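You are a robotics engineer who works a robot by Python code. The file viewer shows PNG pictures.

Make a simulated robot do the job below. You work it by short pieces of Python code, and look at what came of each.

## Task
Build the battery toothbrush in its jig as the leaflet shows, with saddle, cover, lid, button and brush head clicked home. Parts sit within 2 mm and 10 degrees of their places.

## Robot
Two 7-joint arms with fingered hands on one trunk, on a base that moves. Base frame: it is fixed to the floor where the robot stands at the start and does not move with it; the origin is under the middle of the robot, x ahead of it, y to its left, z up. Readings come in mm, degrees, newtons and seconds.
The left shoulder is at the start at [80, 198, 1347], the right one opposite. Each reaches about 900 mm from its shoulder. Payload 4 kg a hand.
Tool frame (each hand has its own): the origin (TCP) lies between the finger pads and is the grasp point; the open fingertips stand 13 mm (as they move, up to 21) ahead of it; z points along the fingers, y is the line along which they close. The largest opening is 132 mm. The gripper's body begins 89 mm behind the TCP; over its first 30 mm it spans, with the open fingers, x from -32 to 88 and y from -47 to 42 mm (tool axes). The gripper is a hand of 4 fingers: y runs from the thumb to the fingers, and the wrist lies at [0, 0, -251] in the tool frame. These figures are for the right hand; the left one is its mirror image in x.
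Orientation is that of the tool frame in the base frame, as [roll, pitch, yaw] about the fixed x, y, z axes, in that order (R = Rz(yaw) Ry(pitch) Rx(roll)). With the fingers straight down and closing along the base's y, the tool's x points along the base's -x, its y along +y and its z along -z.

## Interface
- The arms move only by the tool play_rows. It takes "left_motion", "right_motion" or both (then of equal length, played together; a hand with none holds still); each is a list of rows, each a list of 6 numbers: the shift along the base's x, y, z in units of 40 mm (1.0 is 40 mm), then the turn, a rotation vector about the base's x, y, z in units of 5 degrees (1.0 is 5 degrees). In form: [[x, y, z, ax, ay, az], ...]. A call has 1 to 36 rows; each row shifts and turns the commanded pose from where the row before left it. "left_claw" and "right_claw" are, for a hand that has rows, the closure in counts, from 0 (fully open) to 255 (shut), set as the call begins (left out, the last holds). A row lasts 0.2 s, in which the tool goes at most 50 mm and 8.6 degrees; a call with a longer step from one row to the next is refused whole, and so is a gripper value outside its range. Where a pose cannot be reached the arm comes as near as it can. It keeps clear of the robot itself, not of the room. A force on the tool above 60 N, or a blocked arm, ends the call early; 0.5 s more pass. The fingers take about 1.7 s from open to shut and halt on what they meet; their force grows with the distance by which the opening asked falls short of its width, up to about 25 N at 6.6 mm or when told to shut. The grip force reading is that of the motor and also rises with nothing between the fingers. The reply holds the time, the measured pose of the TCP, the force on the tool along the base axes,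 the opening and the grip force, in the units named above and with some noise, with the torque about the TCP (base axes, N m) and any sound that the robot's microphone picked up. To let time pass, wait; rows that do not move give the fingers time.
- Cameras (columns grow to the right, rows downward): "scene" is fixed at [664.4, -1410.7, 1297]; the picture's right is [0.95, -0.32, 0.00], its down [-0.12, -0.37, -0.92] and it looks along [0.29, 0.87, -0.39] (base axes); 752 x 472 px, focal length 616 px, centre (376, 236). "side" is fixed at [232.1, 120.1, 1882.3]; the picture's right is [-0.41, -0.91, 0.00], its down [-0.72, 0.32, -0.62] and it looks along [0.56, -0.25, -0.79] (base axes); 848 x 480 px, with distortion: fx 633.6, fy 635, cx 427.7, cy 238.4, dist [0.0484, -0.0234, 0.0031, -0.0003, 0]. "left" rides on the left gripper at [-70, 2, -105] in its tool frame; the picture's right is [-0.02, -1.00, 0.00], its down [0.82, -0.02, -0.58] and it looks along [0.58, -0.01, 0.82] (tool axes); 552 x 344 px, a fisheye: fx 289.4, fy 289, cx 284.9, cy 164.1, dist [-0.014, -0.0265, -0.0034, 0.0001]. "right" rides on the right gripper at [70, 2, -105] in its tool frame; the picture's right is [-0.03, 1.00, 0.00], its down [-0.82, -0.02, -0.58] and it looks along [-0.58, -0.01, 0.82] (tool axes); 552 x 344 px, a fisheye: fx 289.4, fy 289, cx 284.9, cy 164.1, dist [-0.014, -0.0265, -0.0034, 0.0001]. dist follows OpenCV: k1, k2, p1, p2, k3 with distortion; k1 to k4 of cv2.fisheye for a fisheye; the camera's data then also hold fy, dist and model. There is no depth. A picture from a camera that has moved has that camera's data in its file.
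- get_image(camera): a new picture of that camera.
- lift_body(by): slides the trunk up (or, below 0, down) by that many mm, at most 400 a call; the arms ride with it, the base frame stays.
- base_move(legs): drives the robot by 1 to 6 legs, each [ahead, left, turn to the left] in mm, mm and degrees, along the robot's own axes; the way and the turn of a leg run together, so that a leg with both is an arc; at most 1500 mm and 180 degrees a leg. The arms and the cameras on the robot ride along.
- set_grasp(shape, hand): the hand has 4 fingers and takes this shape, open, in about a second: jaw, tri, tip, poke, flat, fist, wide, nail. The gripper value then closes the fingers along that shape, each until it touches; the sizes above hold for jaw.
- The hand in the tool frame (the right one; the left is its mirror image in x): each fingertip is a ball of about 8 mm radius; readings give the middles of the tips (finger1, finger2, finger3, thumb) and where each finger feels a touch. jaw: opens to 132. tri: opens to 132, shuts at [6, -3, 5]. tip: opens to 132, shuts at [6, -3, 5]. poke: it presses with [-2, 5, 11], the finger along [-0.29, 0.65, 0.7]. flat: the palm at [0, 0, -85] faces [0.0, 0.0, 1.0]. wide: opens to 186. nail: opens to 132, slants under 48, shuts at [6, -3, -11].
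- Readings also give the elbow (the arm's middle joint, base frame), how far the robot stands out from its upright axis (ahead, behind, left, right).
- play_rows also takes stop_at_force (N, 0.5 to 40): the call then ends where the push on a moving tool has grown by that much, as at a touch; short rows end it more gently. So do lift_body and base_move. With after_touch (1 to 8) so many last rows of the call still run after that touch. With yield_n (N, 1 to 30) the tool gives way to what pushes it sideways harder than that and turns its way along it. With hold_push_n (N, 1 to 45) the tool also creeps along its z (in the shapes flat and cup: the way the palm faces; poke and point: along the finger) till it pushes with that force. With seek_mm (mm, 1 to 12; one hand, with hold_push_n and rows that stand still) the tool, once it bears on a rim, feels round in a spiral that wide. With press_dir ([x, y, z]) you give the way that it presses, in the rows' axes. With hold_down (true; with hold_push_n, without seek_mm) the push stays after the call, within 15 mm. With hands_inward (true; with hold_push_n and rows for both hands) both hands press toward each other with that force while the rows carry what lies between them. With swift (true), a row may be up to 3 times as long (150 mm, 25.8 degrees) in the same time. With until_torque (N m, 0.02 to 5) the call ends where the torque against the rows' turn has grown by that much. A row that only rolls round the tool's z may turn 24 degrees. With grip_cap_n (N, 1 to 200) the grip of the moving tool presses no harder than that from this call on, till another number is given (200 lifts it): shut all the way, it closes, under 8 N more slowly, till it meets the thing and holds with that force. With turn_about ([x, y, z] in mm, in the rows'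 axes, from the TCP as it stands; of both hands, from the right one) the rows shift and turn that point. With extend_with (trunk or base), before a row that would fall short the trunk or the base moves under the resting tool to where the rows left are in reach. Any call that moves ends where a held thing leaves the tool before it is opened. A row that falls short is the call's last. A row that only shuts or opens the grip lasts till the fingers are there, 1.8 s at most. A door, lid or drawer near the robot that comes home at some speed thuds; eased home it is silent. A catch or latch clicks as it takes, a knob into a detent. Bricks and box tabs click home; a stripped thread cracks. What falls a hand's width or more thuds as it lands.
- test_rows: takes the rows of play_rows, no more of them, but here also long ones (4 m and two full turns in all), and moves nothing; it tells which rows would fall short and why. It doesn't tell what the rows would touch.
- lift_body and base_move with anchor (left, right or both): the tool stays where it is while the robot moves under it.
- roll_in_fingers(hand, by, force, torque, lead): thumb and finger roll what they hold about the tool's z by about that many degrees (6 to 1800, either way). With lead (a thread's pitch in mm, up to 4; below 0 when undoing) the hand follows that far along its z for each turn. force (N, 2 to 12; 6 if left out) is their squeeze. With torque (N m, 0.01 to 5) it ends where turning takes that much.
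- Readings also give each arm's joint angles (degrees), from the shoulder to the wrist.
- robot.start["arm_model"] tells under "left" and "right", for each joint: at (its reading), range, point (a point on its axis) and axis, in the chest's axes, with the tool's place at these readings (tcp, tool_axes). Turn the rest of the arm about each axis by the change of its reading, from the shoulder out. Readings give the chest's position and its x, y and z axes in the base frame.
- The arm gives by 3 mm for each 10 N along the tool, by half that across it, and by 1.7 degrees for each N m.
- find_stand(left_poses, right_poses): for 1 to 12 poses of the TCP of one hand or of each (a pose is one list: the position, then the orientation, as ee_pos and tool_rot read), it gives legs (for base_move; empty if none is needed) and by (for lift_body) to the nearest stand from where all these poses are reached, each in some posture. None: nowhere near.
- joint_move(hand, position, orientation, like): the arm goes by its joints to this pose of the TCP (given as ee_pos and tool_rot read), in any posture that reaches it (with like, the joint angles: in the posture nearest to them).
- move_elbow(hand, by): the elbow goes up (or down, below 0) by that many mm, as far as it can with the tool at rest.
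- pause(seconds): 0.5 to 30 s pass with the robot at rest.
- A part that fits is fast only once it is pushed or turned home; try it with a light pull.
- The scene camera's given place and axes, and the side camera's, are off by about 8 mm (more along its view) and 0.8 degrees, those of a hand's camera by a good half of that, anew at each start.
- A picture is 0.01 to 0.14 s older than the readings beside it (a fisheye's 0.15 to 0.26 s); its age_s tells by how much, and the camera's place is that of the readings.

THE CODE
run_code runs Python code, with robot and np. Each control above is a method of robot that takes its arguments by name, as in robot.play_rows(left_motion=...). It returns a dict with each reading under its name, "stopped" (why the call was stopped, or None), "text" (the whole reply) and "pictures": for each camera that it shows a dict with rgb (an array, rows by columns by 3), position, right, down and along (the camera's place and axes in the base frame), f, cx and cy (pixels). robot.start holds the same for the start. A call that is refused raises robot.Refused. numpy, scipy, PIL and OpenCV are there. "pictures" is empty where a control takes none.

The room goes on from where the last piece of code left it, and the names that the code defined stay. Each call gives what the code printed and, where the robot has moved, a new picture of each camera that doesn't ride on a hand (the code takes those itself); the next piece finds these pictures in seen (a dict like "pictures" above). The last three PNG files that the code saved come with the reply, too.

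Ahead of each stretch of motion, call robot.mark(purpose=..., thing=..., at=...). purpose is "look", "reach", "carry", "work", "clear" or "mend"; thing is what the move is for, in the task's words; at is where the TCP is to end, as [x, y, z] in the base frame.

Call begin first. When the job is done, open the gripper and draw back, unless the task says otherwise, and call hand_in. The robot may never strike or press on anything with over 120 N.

Request:
begin()

```text
The code runs in /workdir/runs/start0.
time: 0.0
left_ee_pos: [370.7, 114.6, 1005.7]
left_tool_rot: [179.9, -0.1, 180.0]
left_ft_force: [-0.5, 0.6, 1.0]
left_ft_torque: [-0.04, 0.0, 0.03]
left_width: 131.8
left_grip_force: 0.2
left_shape: jaw
left_fingertips: [[-18.6, 74.4, 4.8], [18.4, 74.1, 5.8], [18.4, -74.2, 5.1], [-18.5, -74.0, 5.7]]
left_joint angles: [-16.0, -50.0, 95.1, 72.9, 105.8, 163.9, -148.2]
left_elbow: [93.8, 193.4, 1149.0]
right_ee_pos: [334.2, -198.0, 1006.1]
right_tool_rot: [180.0, 0.1, 180.0]
right_ft_force: [-0.1, -0.4, 0.2]
right_ft_torque: [0.0, 0.0, 0.0]
right_width: 131.8
right_grip_force: 0.1
right_shape: jaw
right_fingertips: [[17.9, 73.9, 4.8], [-17.5, 74.3, 5.2], [-17.7, -73.7, 5.3], [18.4, -73.0, 5.0]]
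right_joint angles: [0.0, -63.3, 94.3, 87.0, 105.8, 163.9, 15.8]
right_elbow: [46.0, -200.2, 1145.0]
trunk travel left (down, up): [-756.0, 84.0]
robot x, y, heading: [-2.1, -4.0, 0.1]
stands out: [466.0, 275.0, 300.0, 280.0]
chest position: [0.6, -1.3, 1347.1]
chest axes: [[1.0, 0.0, -0.0008], [0.0, 1.0, 0.0001], [0.0008, -0.0001, 1.0]]
at 0 s; pictures: scene, side
```

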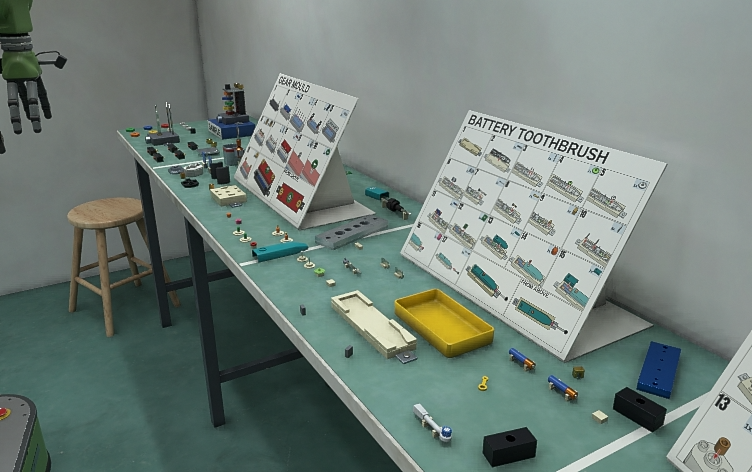

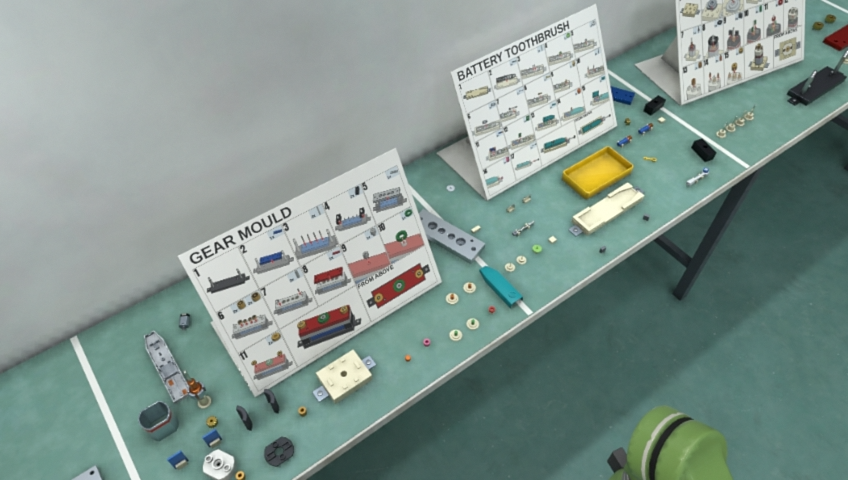

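```python
import numpy as np, cv2, json
from PIL import Image
s=robot.start
print(s.keys())
for k,v in s['pictures'].items():
    print(k,{kk:(vv if kk!='rgb' else vv.shape) for kk,vv in v.items()})
print(json.dumps(s['arm_model'],default=str)[:3000])
def zoom(img,box,sc,name):
    x0,y0,x1,y1=box
    im=Image.fromarray(img[y0:y1,x0:x1]).resize((int((x1-x0)*sc),int((y1-y0)*sc)),Image.LANCZOS)
    im.save(name)
zoom(s['pictures']['scene']['rgb'],(390,100,680,370),4,'a.png')
zoom(s['pictures']['scene']['rgb'],(220,200,700,472),3,'b.png')
zoom(s['pictures']['side']['rgb'],(400,80,760,330),4,'c.png')
```

```text
dict_keys(['stopped', 'text', 'time', 'left_ee_pos', 'left_tool_rot', 'left_ft_force', 'left_ft_torque', 'left_width', 'left_grip_force', 'left_shape', 'left_fingertips', 'left_joint angles', 'left_elbow', 'right_ee_pos', 'right_tool_rot', 'right_ft_force', 'right_ft_torque', 'right_width', 'right_grip_force', 'right_shape', 'right_fingertips', 'right_joint angles', 'right_elbow', 'trunk travel left (down, up)', 'robot x, y, heading', 'stands out', 'chest position', 'chest axes', 'pictures', 'arm_model'])
scene {'position': array([  664.4, -1410.7,  1297. ]), 'right': array([ 0.9478, -0.3189,  0.    ]), 'down': array([-0.1247, -0.3707, -0.9203]), 'along': array([ 0.2935,  0.8723, -0.3911]), 'f': 616.2, 'cx': 376.0, 'cy': 236.0, 'age_s': 0.094, 'rgb': (472, 752, 3)}
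right {'position': array([ 265.2, -196.1, 1109.8]), 'right': array([ 0.0253,  0.9997, -0.    ]), 'down': array([ 0.8163, -0.0206,  0.5771]), 'along': array([ 0.5769, -0.0146, -0.8166]), 'f': 289.4, 'cx': 284.9, 'cy': 164.1, 'fy': 289.0, 'dist': array([-0.014 , -0.0265, -0.0034,  0.0001]), 'model': 'fisheye', 'age_s': 0.172, 'rgb': (344, 552, 3)}
left {'position': array([ 441.2,  114.5, 1111.5]), 'right': array([ 2.420e-02, -9.997e-01,  5.000e-04]), 'down': array([-0.8151, -0.0194,  0.5788]), 'along': array([-0.5787, -0.0144, -0.8154]), 'f': 289.4, 'cx': 284.9, 'cy': 164.1, 'fy': 289.0, 'dist': array([-0.014 , -0.0265, -0.0034,  0.0001]), 'model': 'fisheye', 'age_s': 0.2, 'rgb': (344, 552, 3)}
side {'position': array([ 232.1,  120.1, 1882.3]), 'right': array([-0.4118, -0.9113,  0.    ]), 'down': array([-0.7179,  0.3244, -0.616 ]), 'along': array([ 0.5613, -0.2536, -0.7878]), 'f': 633.6, 'cx': 427.7, 'cy': 238.4, 'fy': 635.0, 'dist': array([ 0.0484, -0.0234,  0.0031, -0.0003,  0.    ]), 'model': 'radial', 'age_s': 0.109, 'rgb': (480, 848, 3)}
{"left": {"at": [-16.02, -49.97, 95.11, 72.91, 105.81, 163.86, -148.19], "range": [[-107.0, 107.0], [-66.0, 124.0], [-26.0, 95.0], [2.0, 147.0], [-164.0, 164.0], [-164.0, 164.0], [-172.0, 172.0]], "point": [[78.9, 197.7, 100.2], [79.0, 197.7, 0.2], [-44.6, 233.2, -108.0], [94.4, 193.3, -200.7], [193.5, 164.9, -186.6], [369.4, 114.3, -88.8], [369.5, 114.3, -158.8]], "axis": [[-0.0008, 0.0001, 1.0], [-0.2759, -0.9612, -0.0001], [-0.2759, -0.9612, -0.0001], [-0.2759, -0.9612, -0.0001], [-0.8479, 0.2434, -0.4709], [-0.7362, 0.4567, 0.4995], [-0.001, -0.0001, 1.0]], "slides": [false, false, false, false, false, false, false], "tcp": [369.6, 114.4, -340.2], "tool_axes": [[-1.0, 0.0004, -0.001], [0.0004, 1.0, 0.0001], [0.001, 0.0001, -1.0]]},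 "right": {"at": [-0.01, -63.3, 94.34, 87.0, 105.82, 163.87, 15.83], "range": [[-107.0, 107.0], [-66.0, 124.0], [-26.0, 95.0], [2.0, 147.0], [-164.0, 164.0], [-164.0, 164.0], [-172.0, 172.0]], "point": [[78.9, -197.3, 100.3], [79.0, -197.4, 0.2], [-71.0, -197.4, -75.4], [46.5, -197.4, -200.6], [149.7, -197.4, -186.4], [332.7, -197.3, -88.7], [332.8, -197.3, -158.7]], "axis": [[0.0008, -0.0001, -1.0], [0.0002, -1.0, 0.0001], [0.0002, -1.0, 0.0001], [0.0002, -1.0, 0.0001], [0.8823, 0.0003, 0.4708], [0.8334, 0.2362, -0.4996], [0.0007, -0.0002, -1.0]], "slides": [false, false, false, false, false, false, false], "tcp": [332.9, -197.3, -340.1], "tool_axes": [[-1.0, -0.0001, -0.0007], [-0.0001, 1.0, -0.0002], [0.0007, -0.0002, -1.0]]}}
at 0 s; pictures: a.png, b.png, c.png
```

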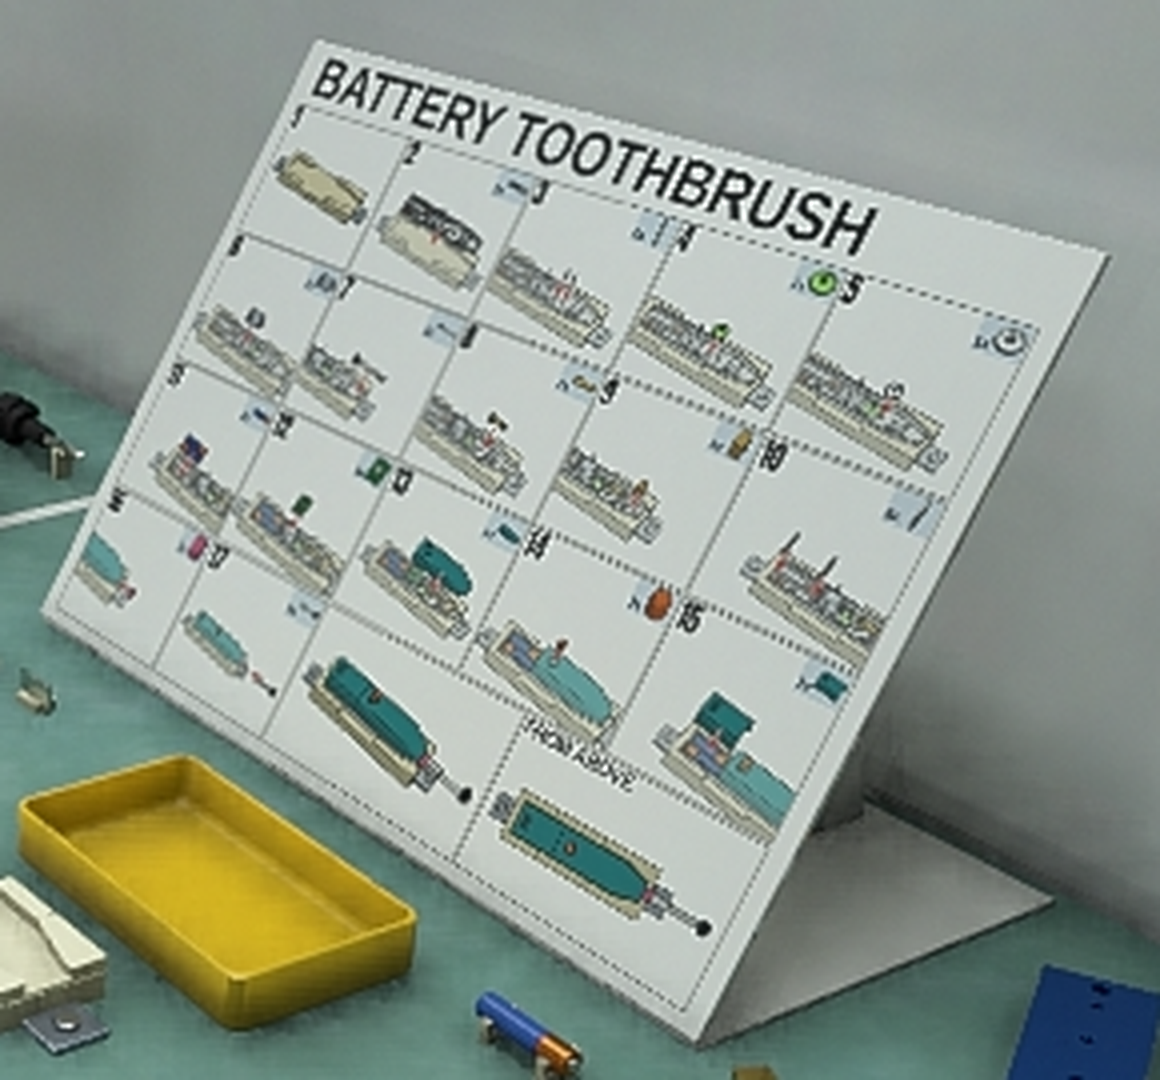

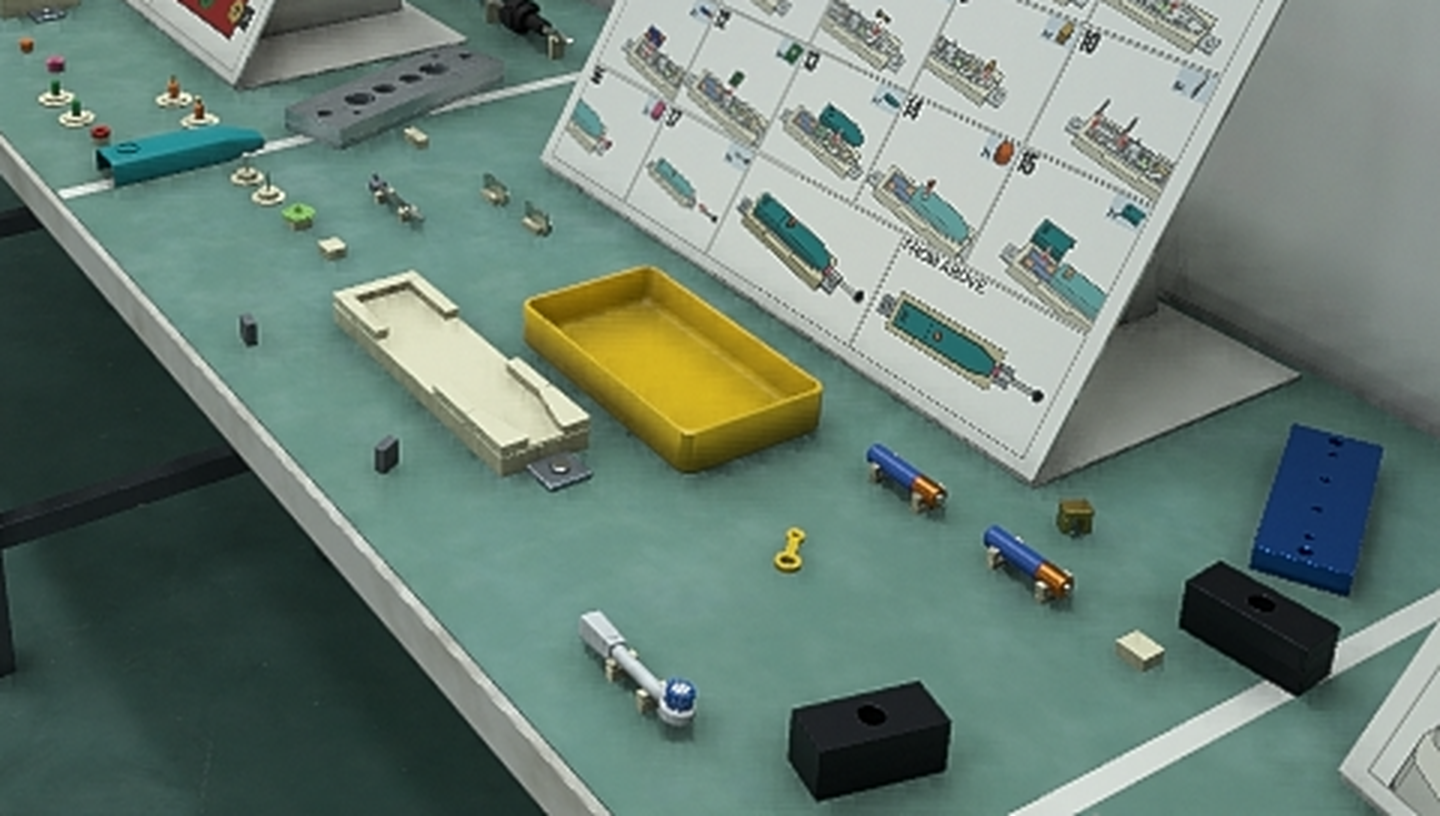

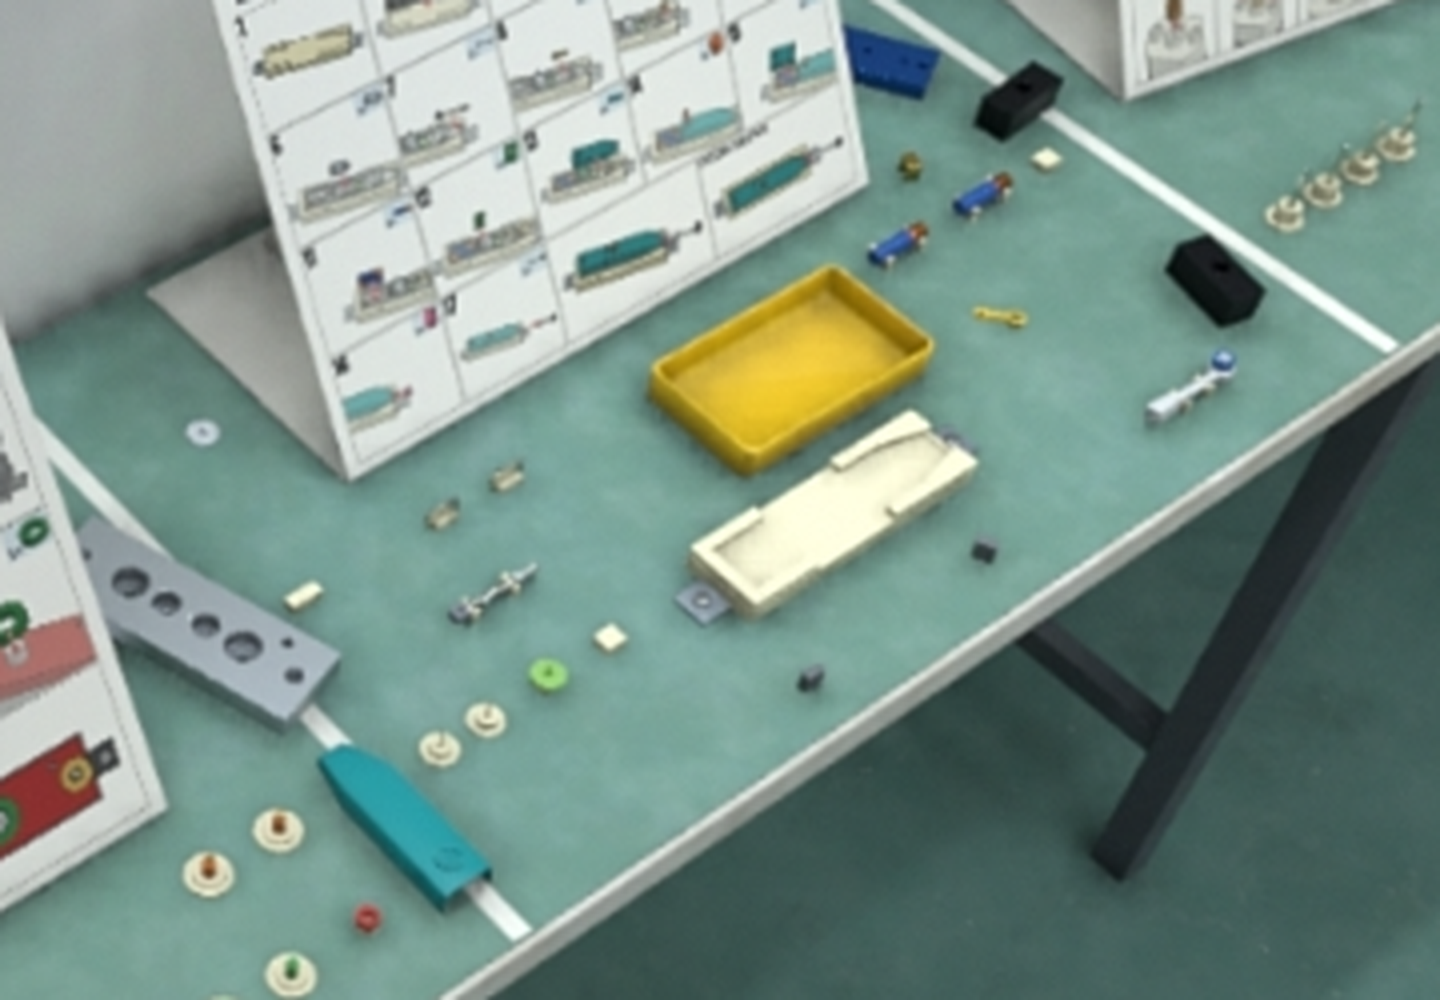

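```python
def ray(c,u,v):
    x=(u-c['cx'])/c['f']; y=(v-c['cy'])/c.get('fy',c['f'])
    m=c.get('model')
    if m=='fisheye':
        k=c['dist']; rd=np.hypot(x,y); th=rd
        for i in range(20):
            f=th*(1+k[0]*th**2+k[1]*th**4+k[2]*th**6+k[3]*th**8)-rd
            df=1+3*k[0]*th**2+5*k[1]*th**4+7*k[2]*th**6+9*k[3]*th**8
            th-=f/df
        if rd<1e-9: d=np.array([0,0,1.])
        else: d=np.array([x/rd*np.sin(th),y/rd*np.sin(th),np.cos(th)])
    elif m=='radial':
        p=cv2.undistortPoints(np.array([[[u,v]]],float),np.array([[c['f'],0,c['cx']],[0,c['fy'],c['cy']],[0,0,1]]),np.array(c['dist']))[0,0]
        d=np.array([p[0],p[1],1.])
    else: d=np.array([x,y,1.])
    w=d[0]*np.array(c['right'])+d[1]*np.array(c['down'])+d[2]*np.array(c['along'])
    return np.array(c['position'],float),w/np.linalg.norm(w)
def proj(c,P):
    P=np.atleast_2d(np.array(P,float))-np.array(c['position'])
    X=P@np.array(c['right']);Y=P@np.array(c['down']);Z=P@np.array(c['along'])
    m=c.get('model')
    if m=='fisheye':
        k=c['dist']; r=np.hypot(X,Y)+1e-12; th=np.arctan2(r,Z)
        rd=th*(1+k[0]*th**2+k[1]*th**4+k[2]*th**6+k[3]*th**8)
        x=X/r*rd;y=Y/r*rd
    elif m=='radial':
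        k1,k2,p1,p2,k3=c['dist'];a=X/Z;b=Y/Z;r2=a*a+b*b;q=1+k1*r2+k2*r2**2+k3*r2**3
        x=a*q+2*p1*a*b+p2*(r2+2*a*a); y=b*q+p1*(r2+2*b*b)+2*p2*a*b
    else: x=X/Z;y=Y/Z
    return np.stack([c['cx']+c['f']*x,c['cy']+c.get('fy',c['f'])*y],-1)
def onz(c,u,v,z):
    o,d=ray(c,u,v); return o+d*(z-o[2])/d[2]
def tri(obs):
    A=np.zeros((3,3));b=np.zeros(3);rs=[]
    for c,u,v in obs:
        o,d=ray(c,u,v);M=np.eye(3)-np.outer(d,d);A+=M;b+=M@o;rs.append((o,M))
    P=np.linalg.solve(A,b)
    return P,[round(float(np.linalg.norm(M@(P-o))),2) for o,M in rs]
np.set_printoptions(precision=2,suppress=True,linewidth=160)
SC=s['pictures']['scene'];SD=s['pictures']['side']
def sc_(x,y): return (SC,220+x/3-0.33,200+y/3-0.33)
def sd_(x,y): return (SD,400+x/4-0.37,80+y/4-0.37)
pairs={'leafL':((543,158),(352,480)),'leafR':((1033,483),(868,184)),'link':((788,562),(1015,319)),'green':((298,213),(548,673)),
'blk1':((248,328),(810,678)),'blk2':((386,453),(985,549)),'head':((680,692),(1223,361)),'cream':((1140,645),(1046,157)),'tab':((560,467),(955,440)),'olive':((1076,514),(909,164)),'pinA':((246,176),(439,749)),'pinB':((267,194),(486,720))}
for k,(a,b) in pairs.items(): print(k,*tri([sc_(*a),sd_(*b)]))
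zoom(SD['rgb'],(60,280,340,480),5,'a.png')
zoom(SC['rgb'],(100,70,420,290),4.5,'b.png')
zoom(SD['rgb'],(600,0,848,200),5,'c.png')
```

```text
leafL [1052.46 -399.37  800.59] [3.13, 3.13]
leafR [1139.96 -810.14  799.57] [3.43, 3.43]
link [1006.57 -823.23  796.36] [3.38, 3.38]
green [ 884.38 -429.26  802.67] [1.77, 1.77]
blk1 [ 825.65 -554.92  801.89] [2.42, 2.42]
blk2 [ 861.74 -693.37  802.17] [2.85, 2.85]
head [ 919.19 -899.14  810.24] [3.62, 3.62]
cream [1112.68 -924.06  801.68] [3.29, 3.29]
tab [ 936.78 -728.48  800.57] [2.77, 2.77]
olive [1141.36 -840.91  803.06] [3.02, 3.02]
pinA [ 868.29 -354.82  796.58] [1.87, 1.87]
pinB [ 874.55 -386.4   797.14] [2.12, 2.12]
at 0 s; pictures: a.png, b.png, c.png
```

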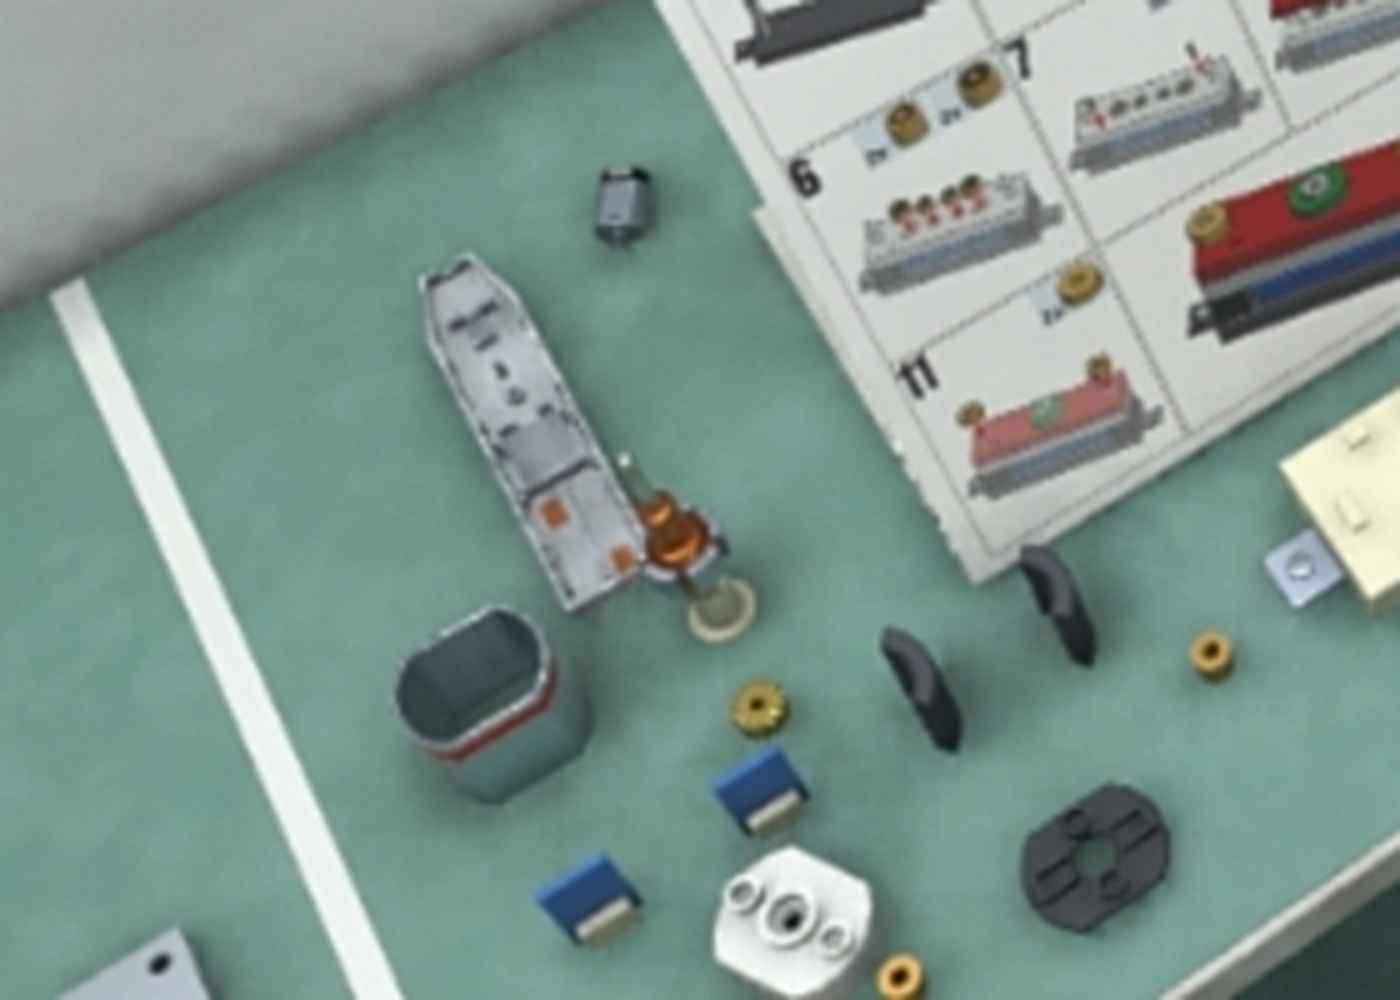

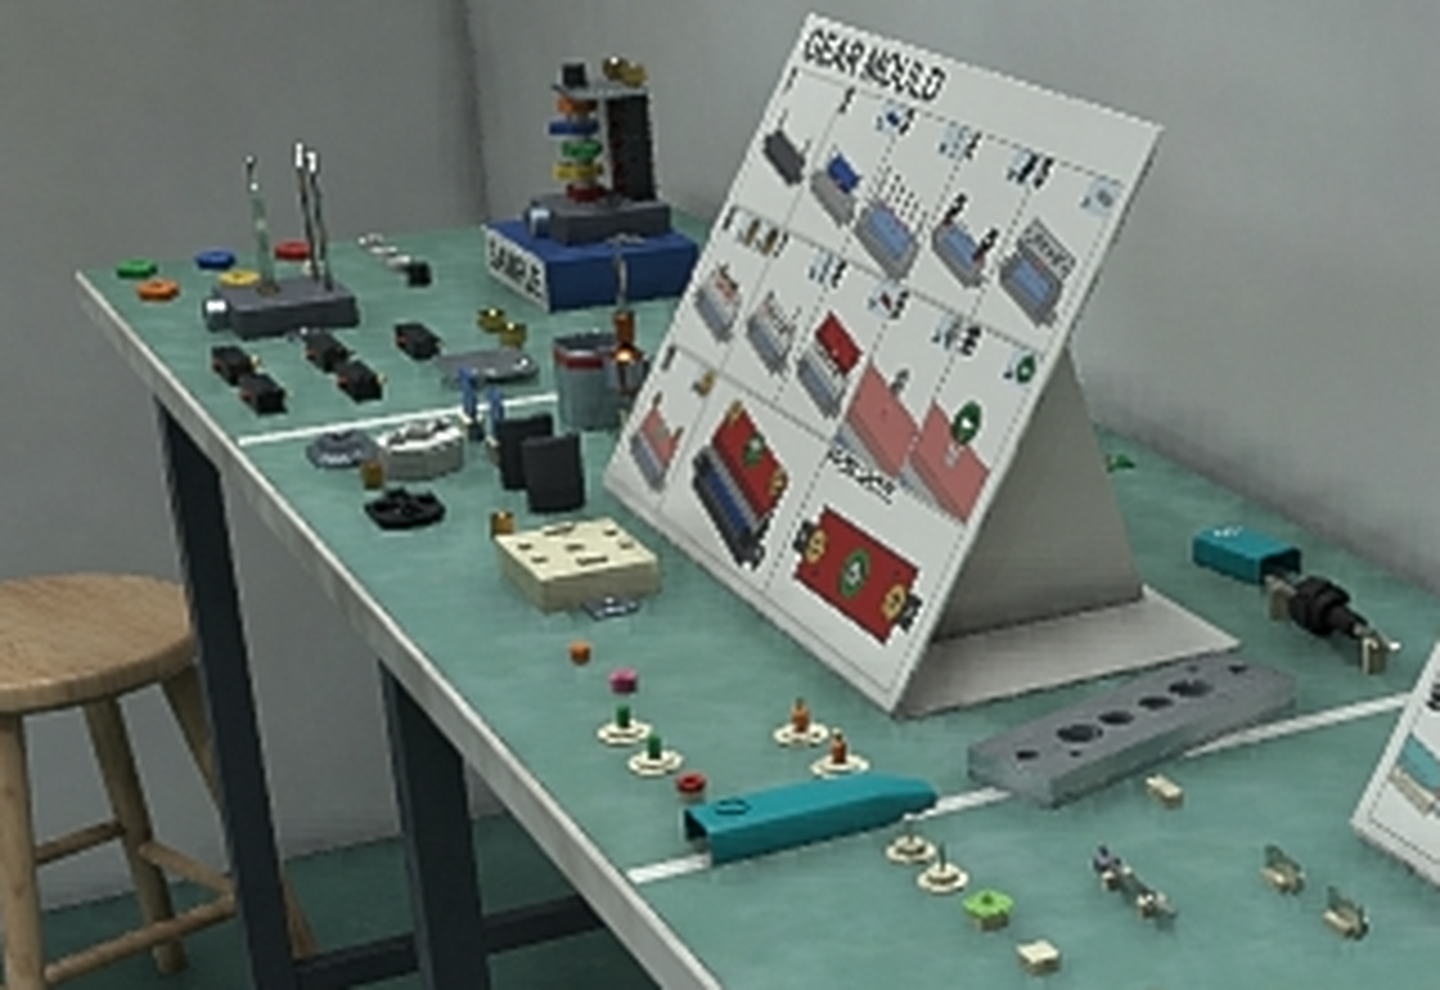

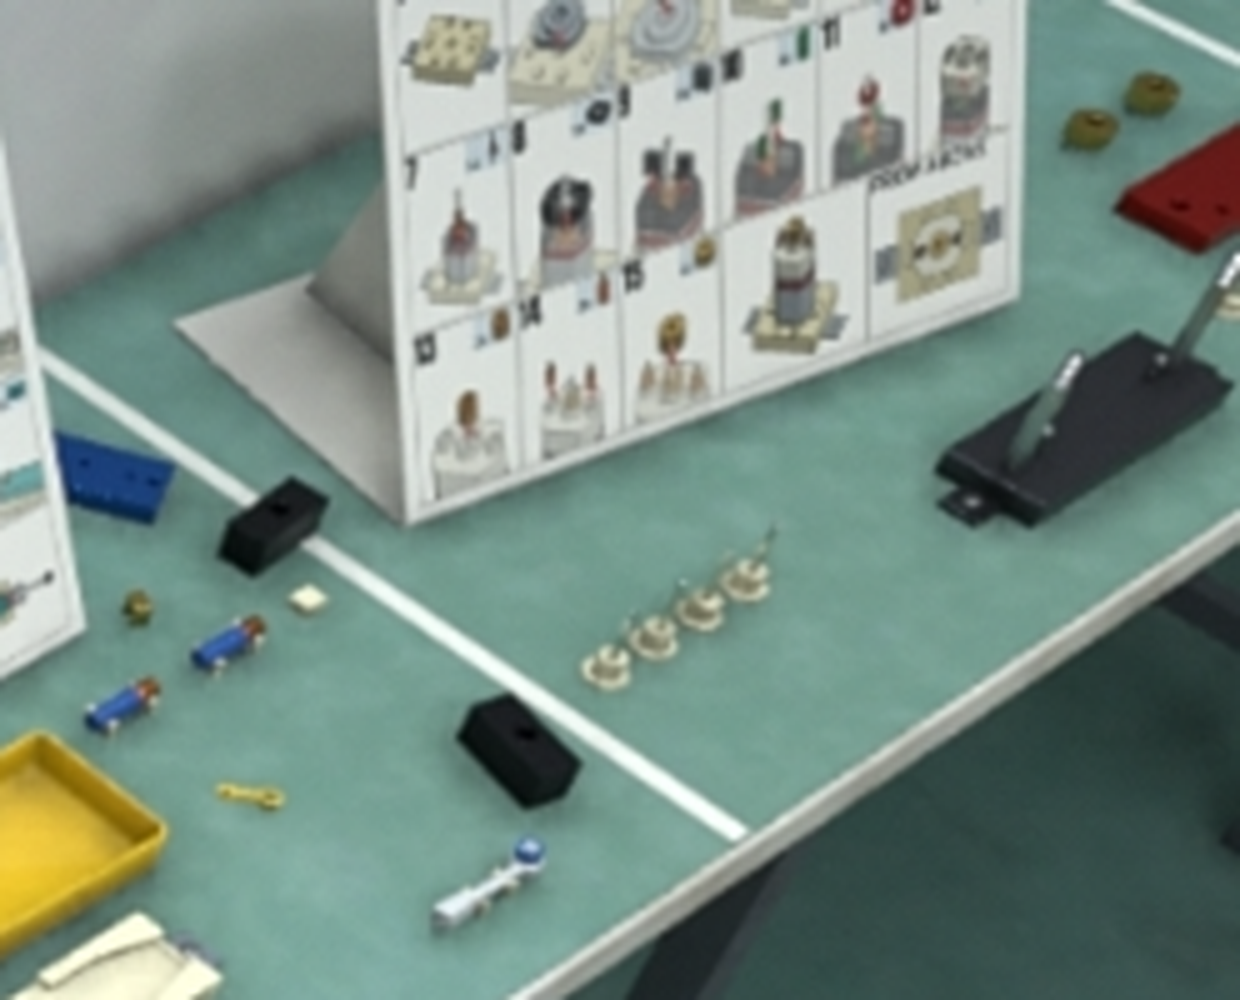

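```python
def grab(cam,n=1):
    ims=[];
    for i in range(n):
        r=robot.get_image(camera=cam); p=r['pictures'][cam]; ims.append(p['rgb'].astype(np.float32))
    p=dict(p); p['rgb']=np.clip(np.mean(ims,0)+0.5,0,255).astype(np.uint8); return p
import time
t=time.time()
SD=grab('side',6);SC=grab('scene',6)
print(time.time()-t)
def ortho(c,x0,x1,y0,y1,z,res,name=None,grid=50):
    # picture: up = +x, left = +y
    xs=np.arange(x1,x0,-res);ys=np.arange(y1,y0,-res)
    X,Y=np.meshgrid(xs,ys,indexing='ij')
    uv=proj(c,np.stack([X.ravel(),Y.ravel(),np.full(X.size,z)],1)).reshape(X.shape+(2,)).astype(np.float32)
    im=cv2.remap(c['rgb'],uv[...,0],uv[...,1],cv2.INTER_CUBIC)
    if grid:
        ov=im.copy()
        for x in np.arange(np.ceil(x0/grid)*grid,x1,grid):
            r=int((x1-x)/res);cv2.line(ov,(0,r),(im.shape[1],r),(255,255,0),1);cv2.putText(im,str(int(x)),(2,r-2),0,0.4,(255,0,0),1);cv2.putText(ov,str(int(x)),(2,r-2),0,0.4,(255,0,0),1)
        for y in np.arange(np.ceil(y0/grid)*grid,y1,grid):
            r=int((y1-y)/res);cv2.line(ov,(r,0),(r,im.shape[0]),(255,255,0),1);cv2.putText(im,str(int(y)),(r+2,12),0,0.4,(255,0,0),1);cv2.putText(ov,str(int(y)),(r+2,12),0,0.4,(255,0,0),1)
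        im=cv2.addWeighted(ov,0.3,im,0.7,0)
    if name: Image.fromarray(im).save(name)
    return im
ortho(SD,600,1450,-1100,600,795,1.0,'a.png',100)
ortho(SC,600,1450,-1100,600,795,1.0,'b.png',100)
zoom(SC['rgb'],(330,170,430,240),12,'c.png')
r=robot.get_image(camera='side');print(r['time'])
```

```text
10.723759174346924
Traceback (most recent call last):
  File "code3", line 29, in <module>
    r=robot.get_image(camera='side');print(r['time'])
                                           ~^^^^^^^^
KeyError: 'time'
at 0 s; pictures: a.png, b.png, c.png
```

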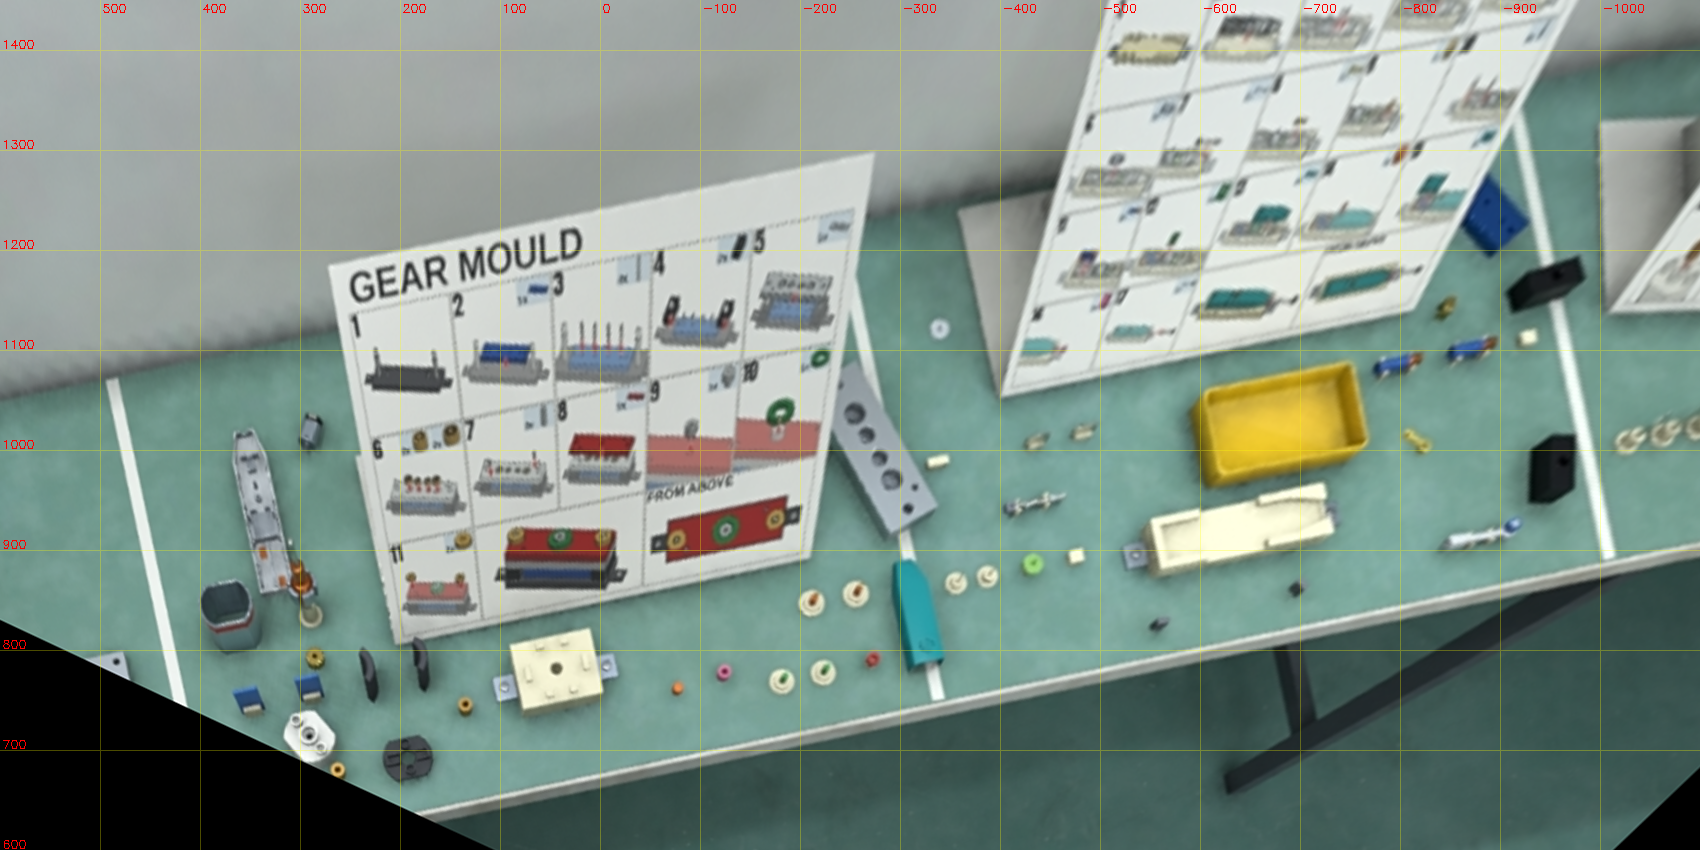

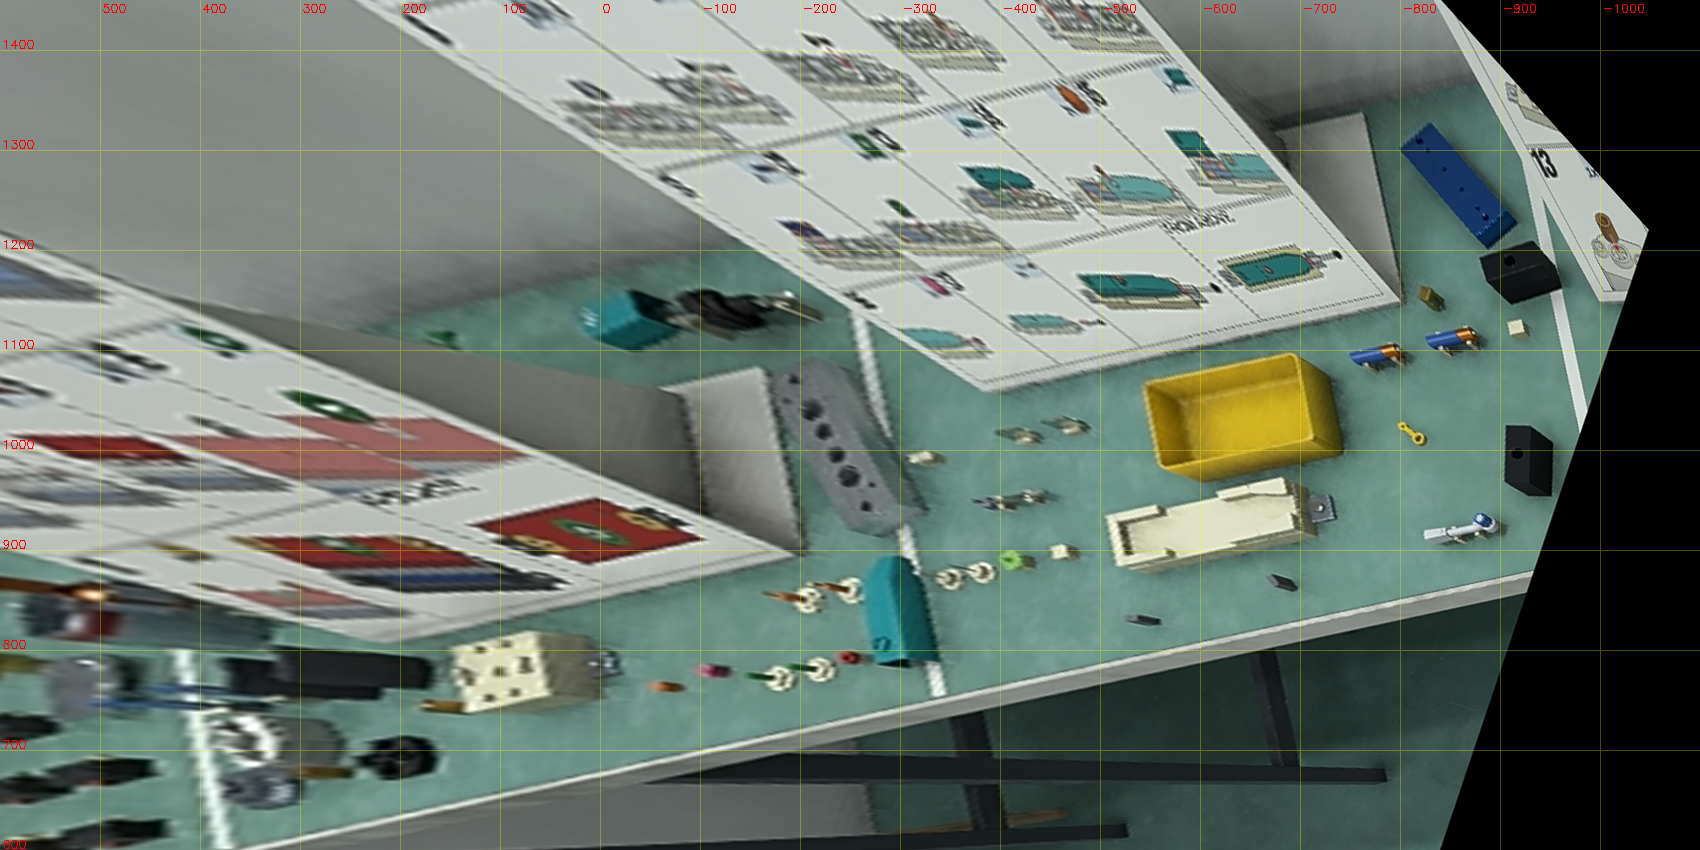

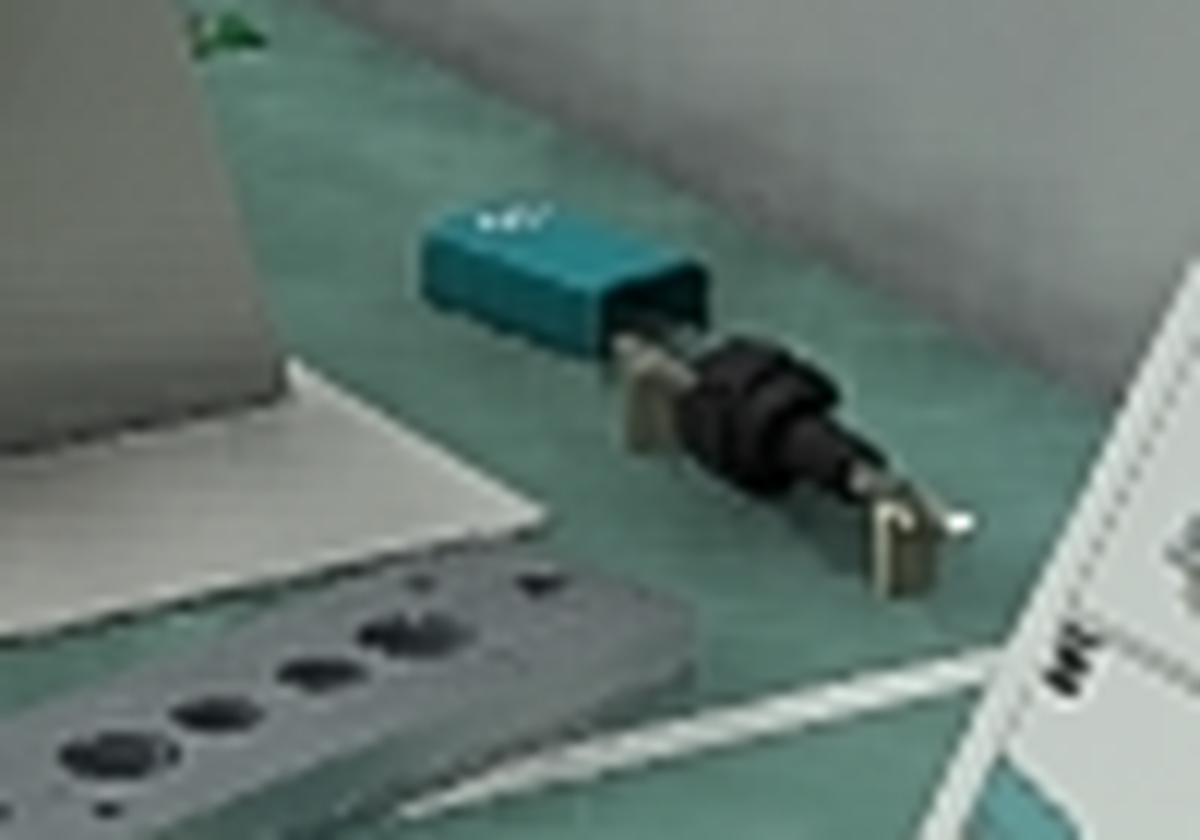

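```python
print(r.keys()); print(r['text'])
L=grab('left',3);R=grab('right',3)
Image.fromarray(np.vstack([L['rgb'],R['rgb']])).resize((1104,1376),Image.LANCZOS).save('a.png')
print('GM top right',tri([(SD,396,149),(SC,357.5,98)]))
print('GM top left',tri([(SD,178.5,256),(SC,280,73)]))
print('GM bot right',tri([(SD,441,282),(SC,298.5,229)]))
print('GM bot left',tri([(SD,255.5,396),(SC,234,177)]))
print('BT top left',tri([(SD,451,71),(SC,469.5,110)]))
print('BT top right',tri([(SD,596,5),(SC,667,163.5)]))
print([x for x in dir(robot) if not x.startswith('_')])
zoom(SC['rgb'],(0,0,100,170),6,'b.png')
```

```text
dict_keys(['stopped', 'text', 'taken', 'pictures'])
taken
GM top right (array([1036.97, -178.48, 1059.24]), [2.17, 2.17])
GM top left (array([ 952.28,  233.75, 1058.6 ]), [0.54, 0.54])
GM bot right (array([ 893.18, -207.8 ,  796.35]), [2.12, 2.12])
GM bot left (array([806.22, 203.27, 797.93]), [1.5, 1.5])
BT top left (array([1199.1 , -369.61, 1061.25]), [1.25, 1.25])
BT top right (array([1284.03, -780.16, 1060.55]), [4.43, 4.43])
['Refused', 'start']
at 0 s; pictures: a.png, b.png
```

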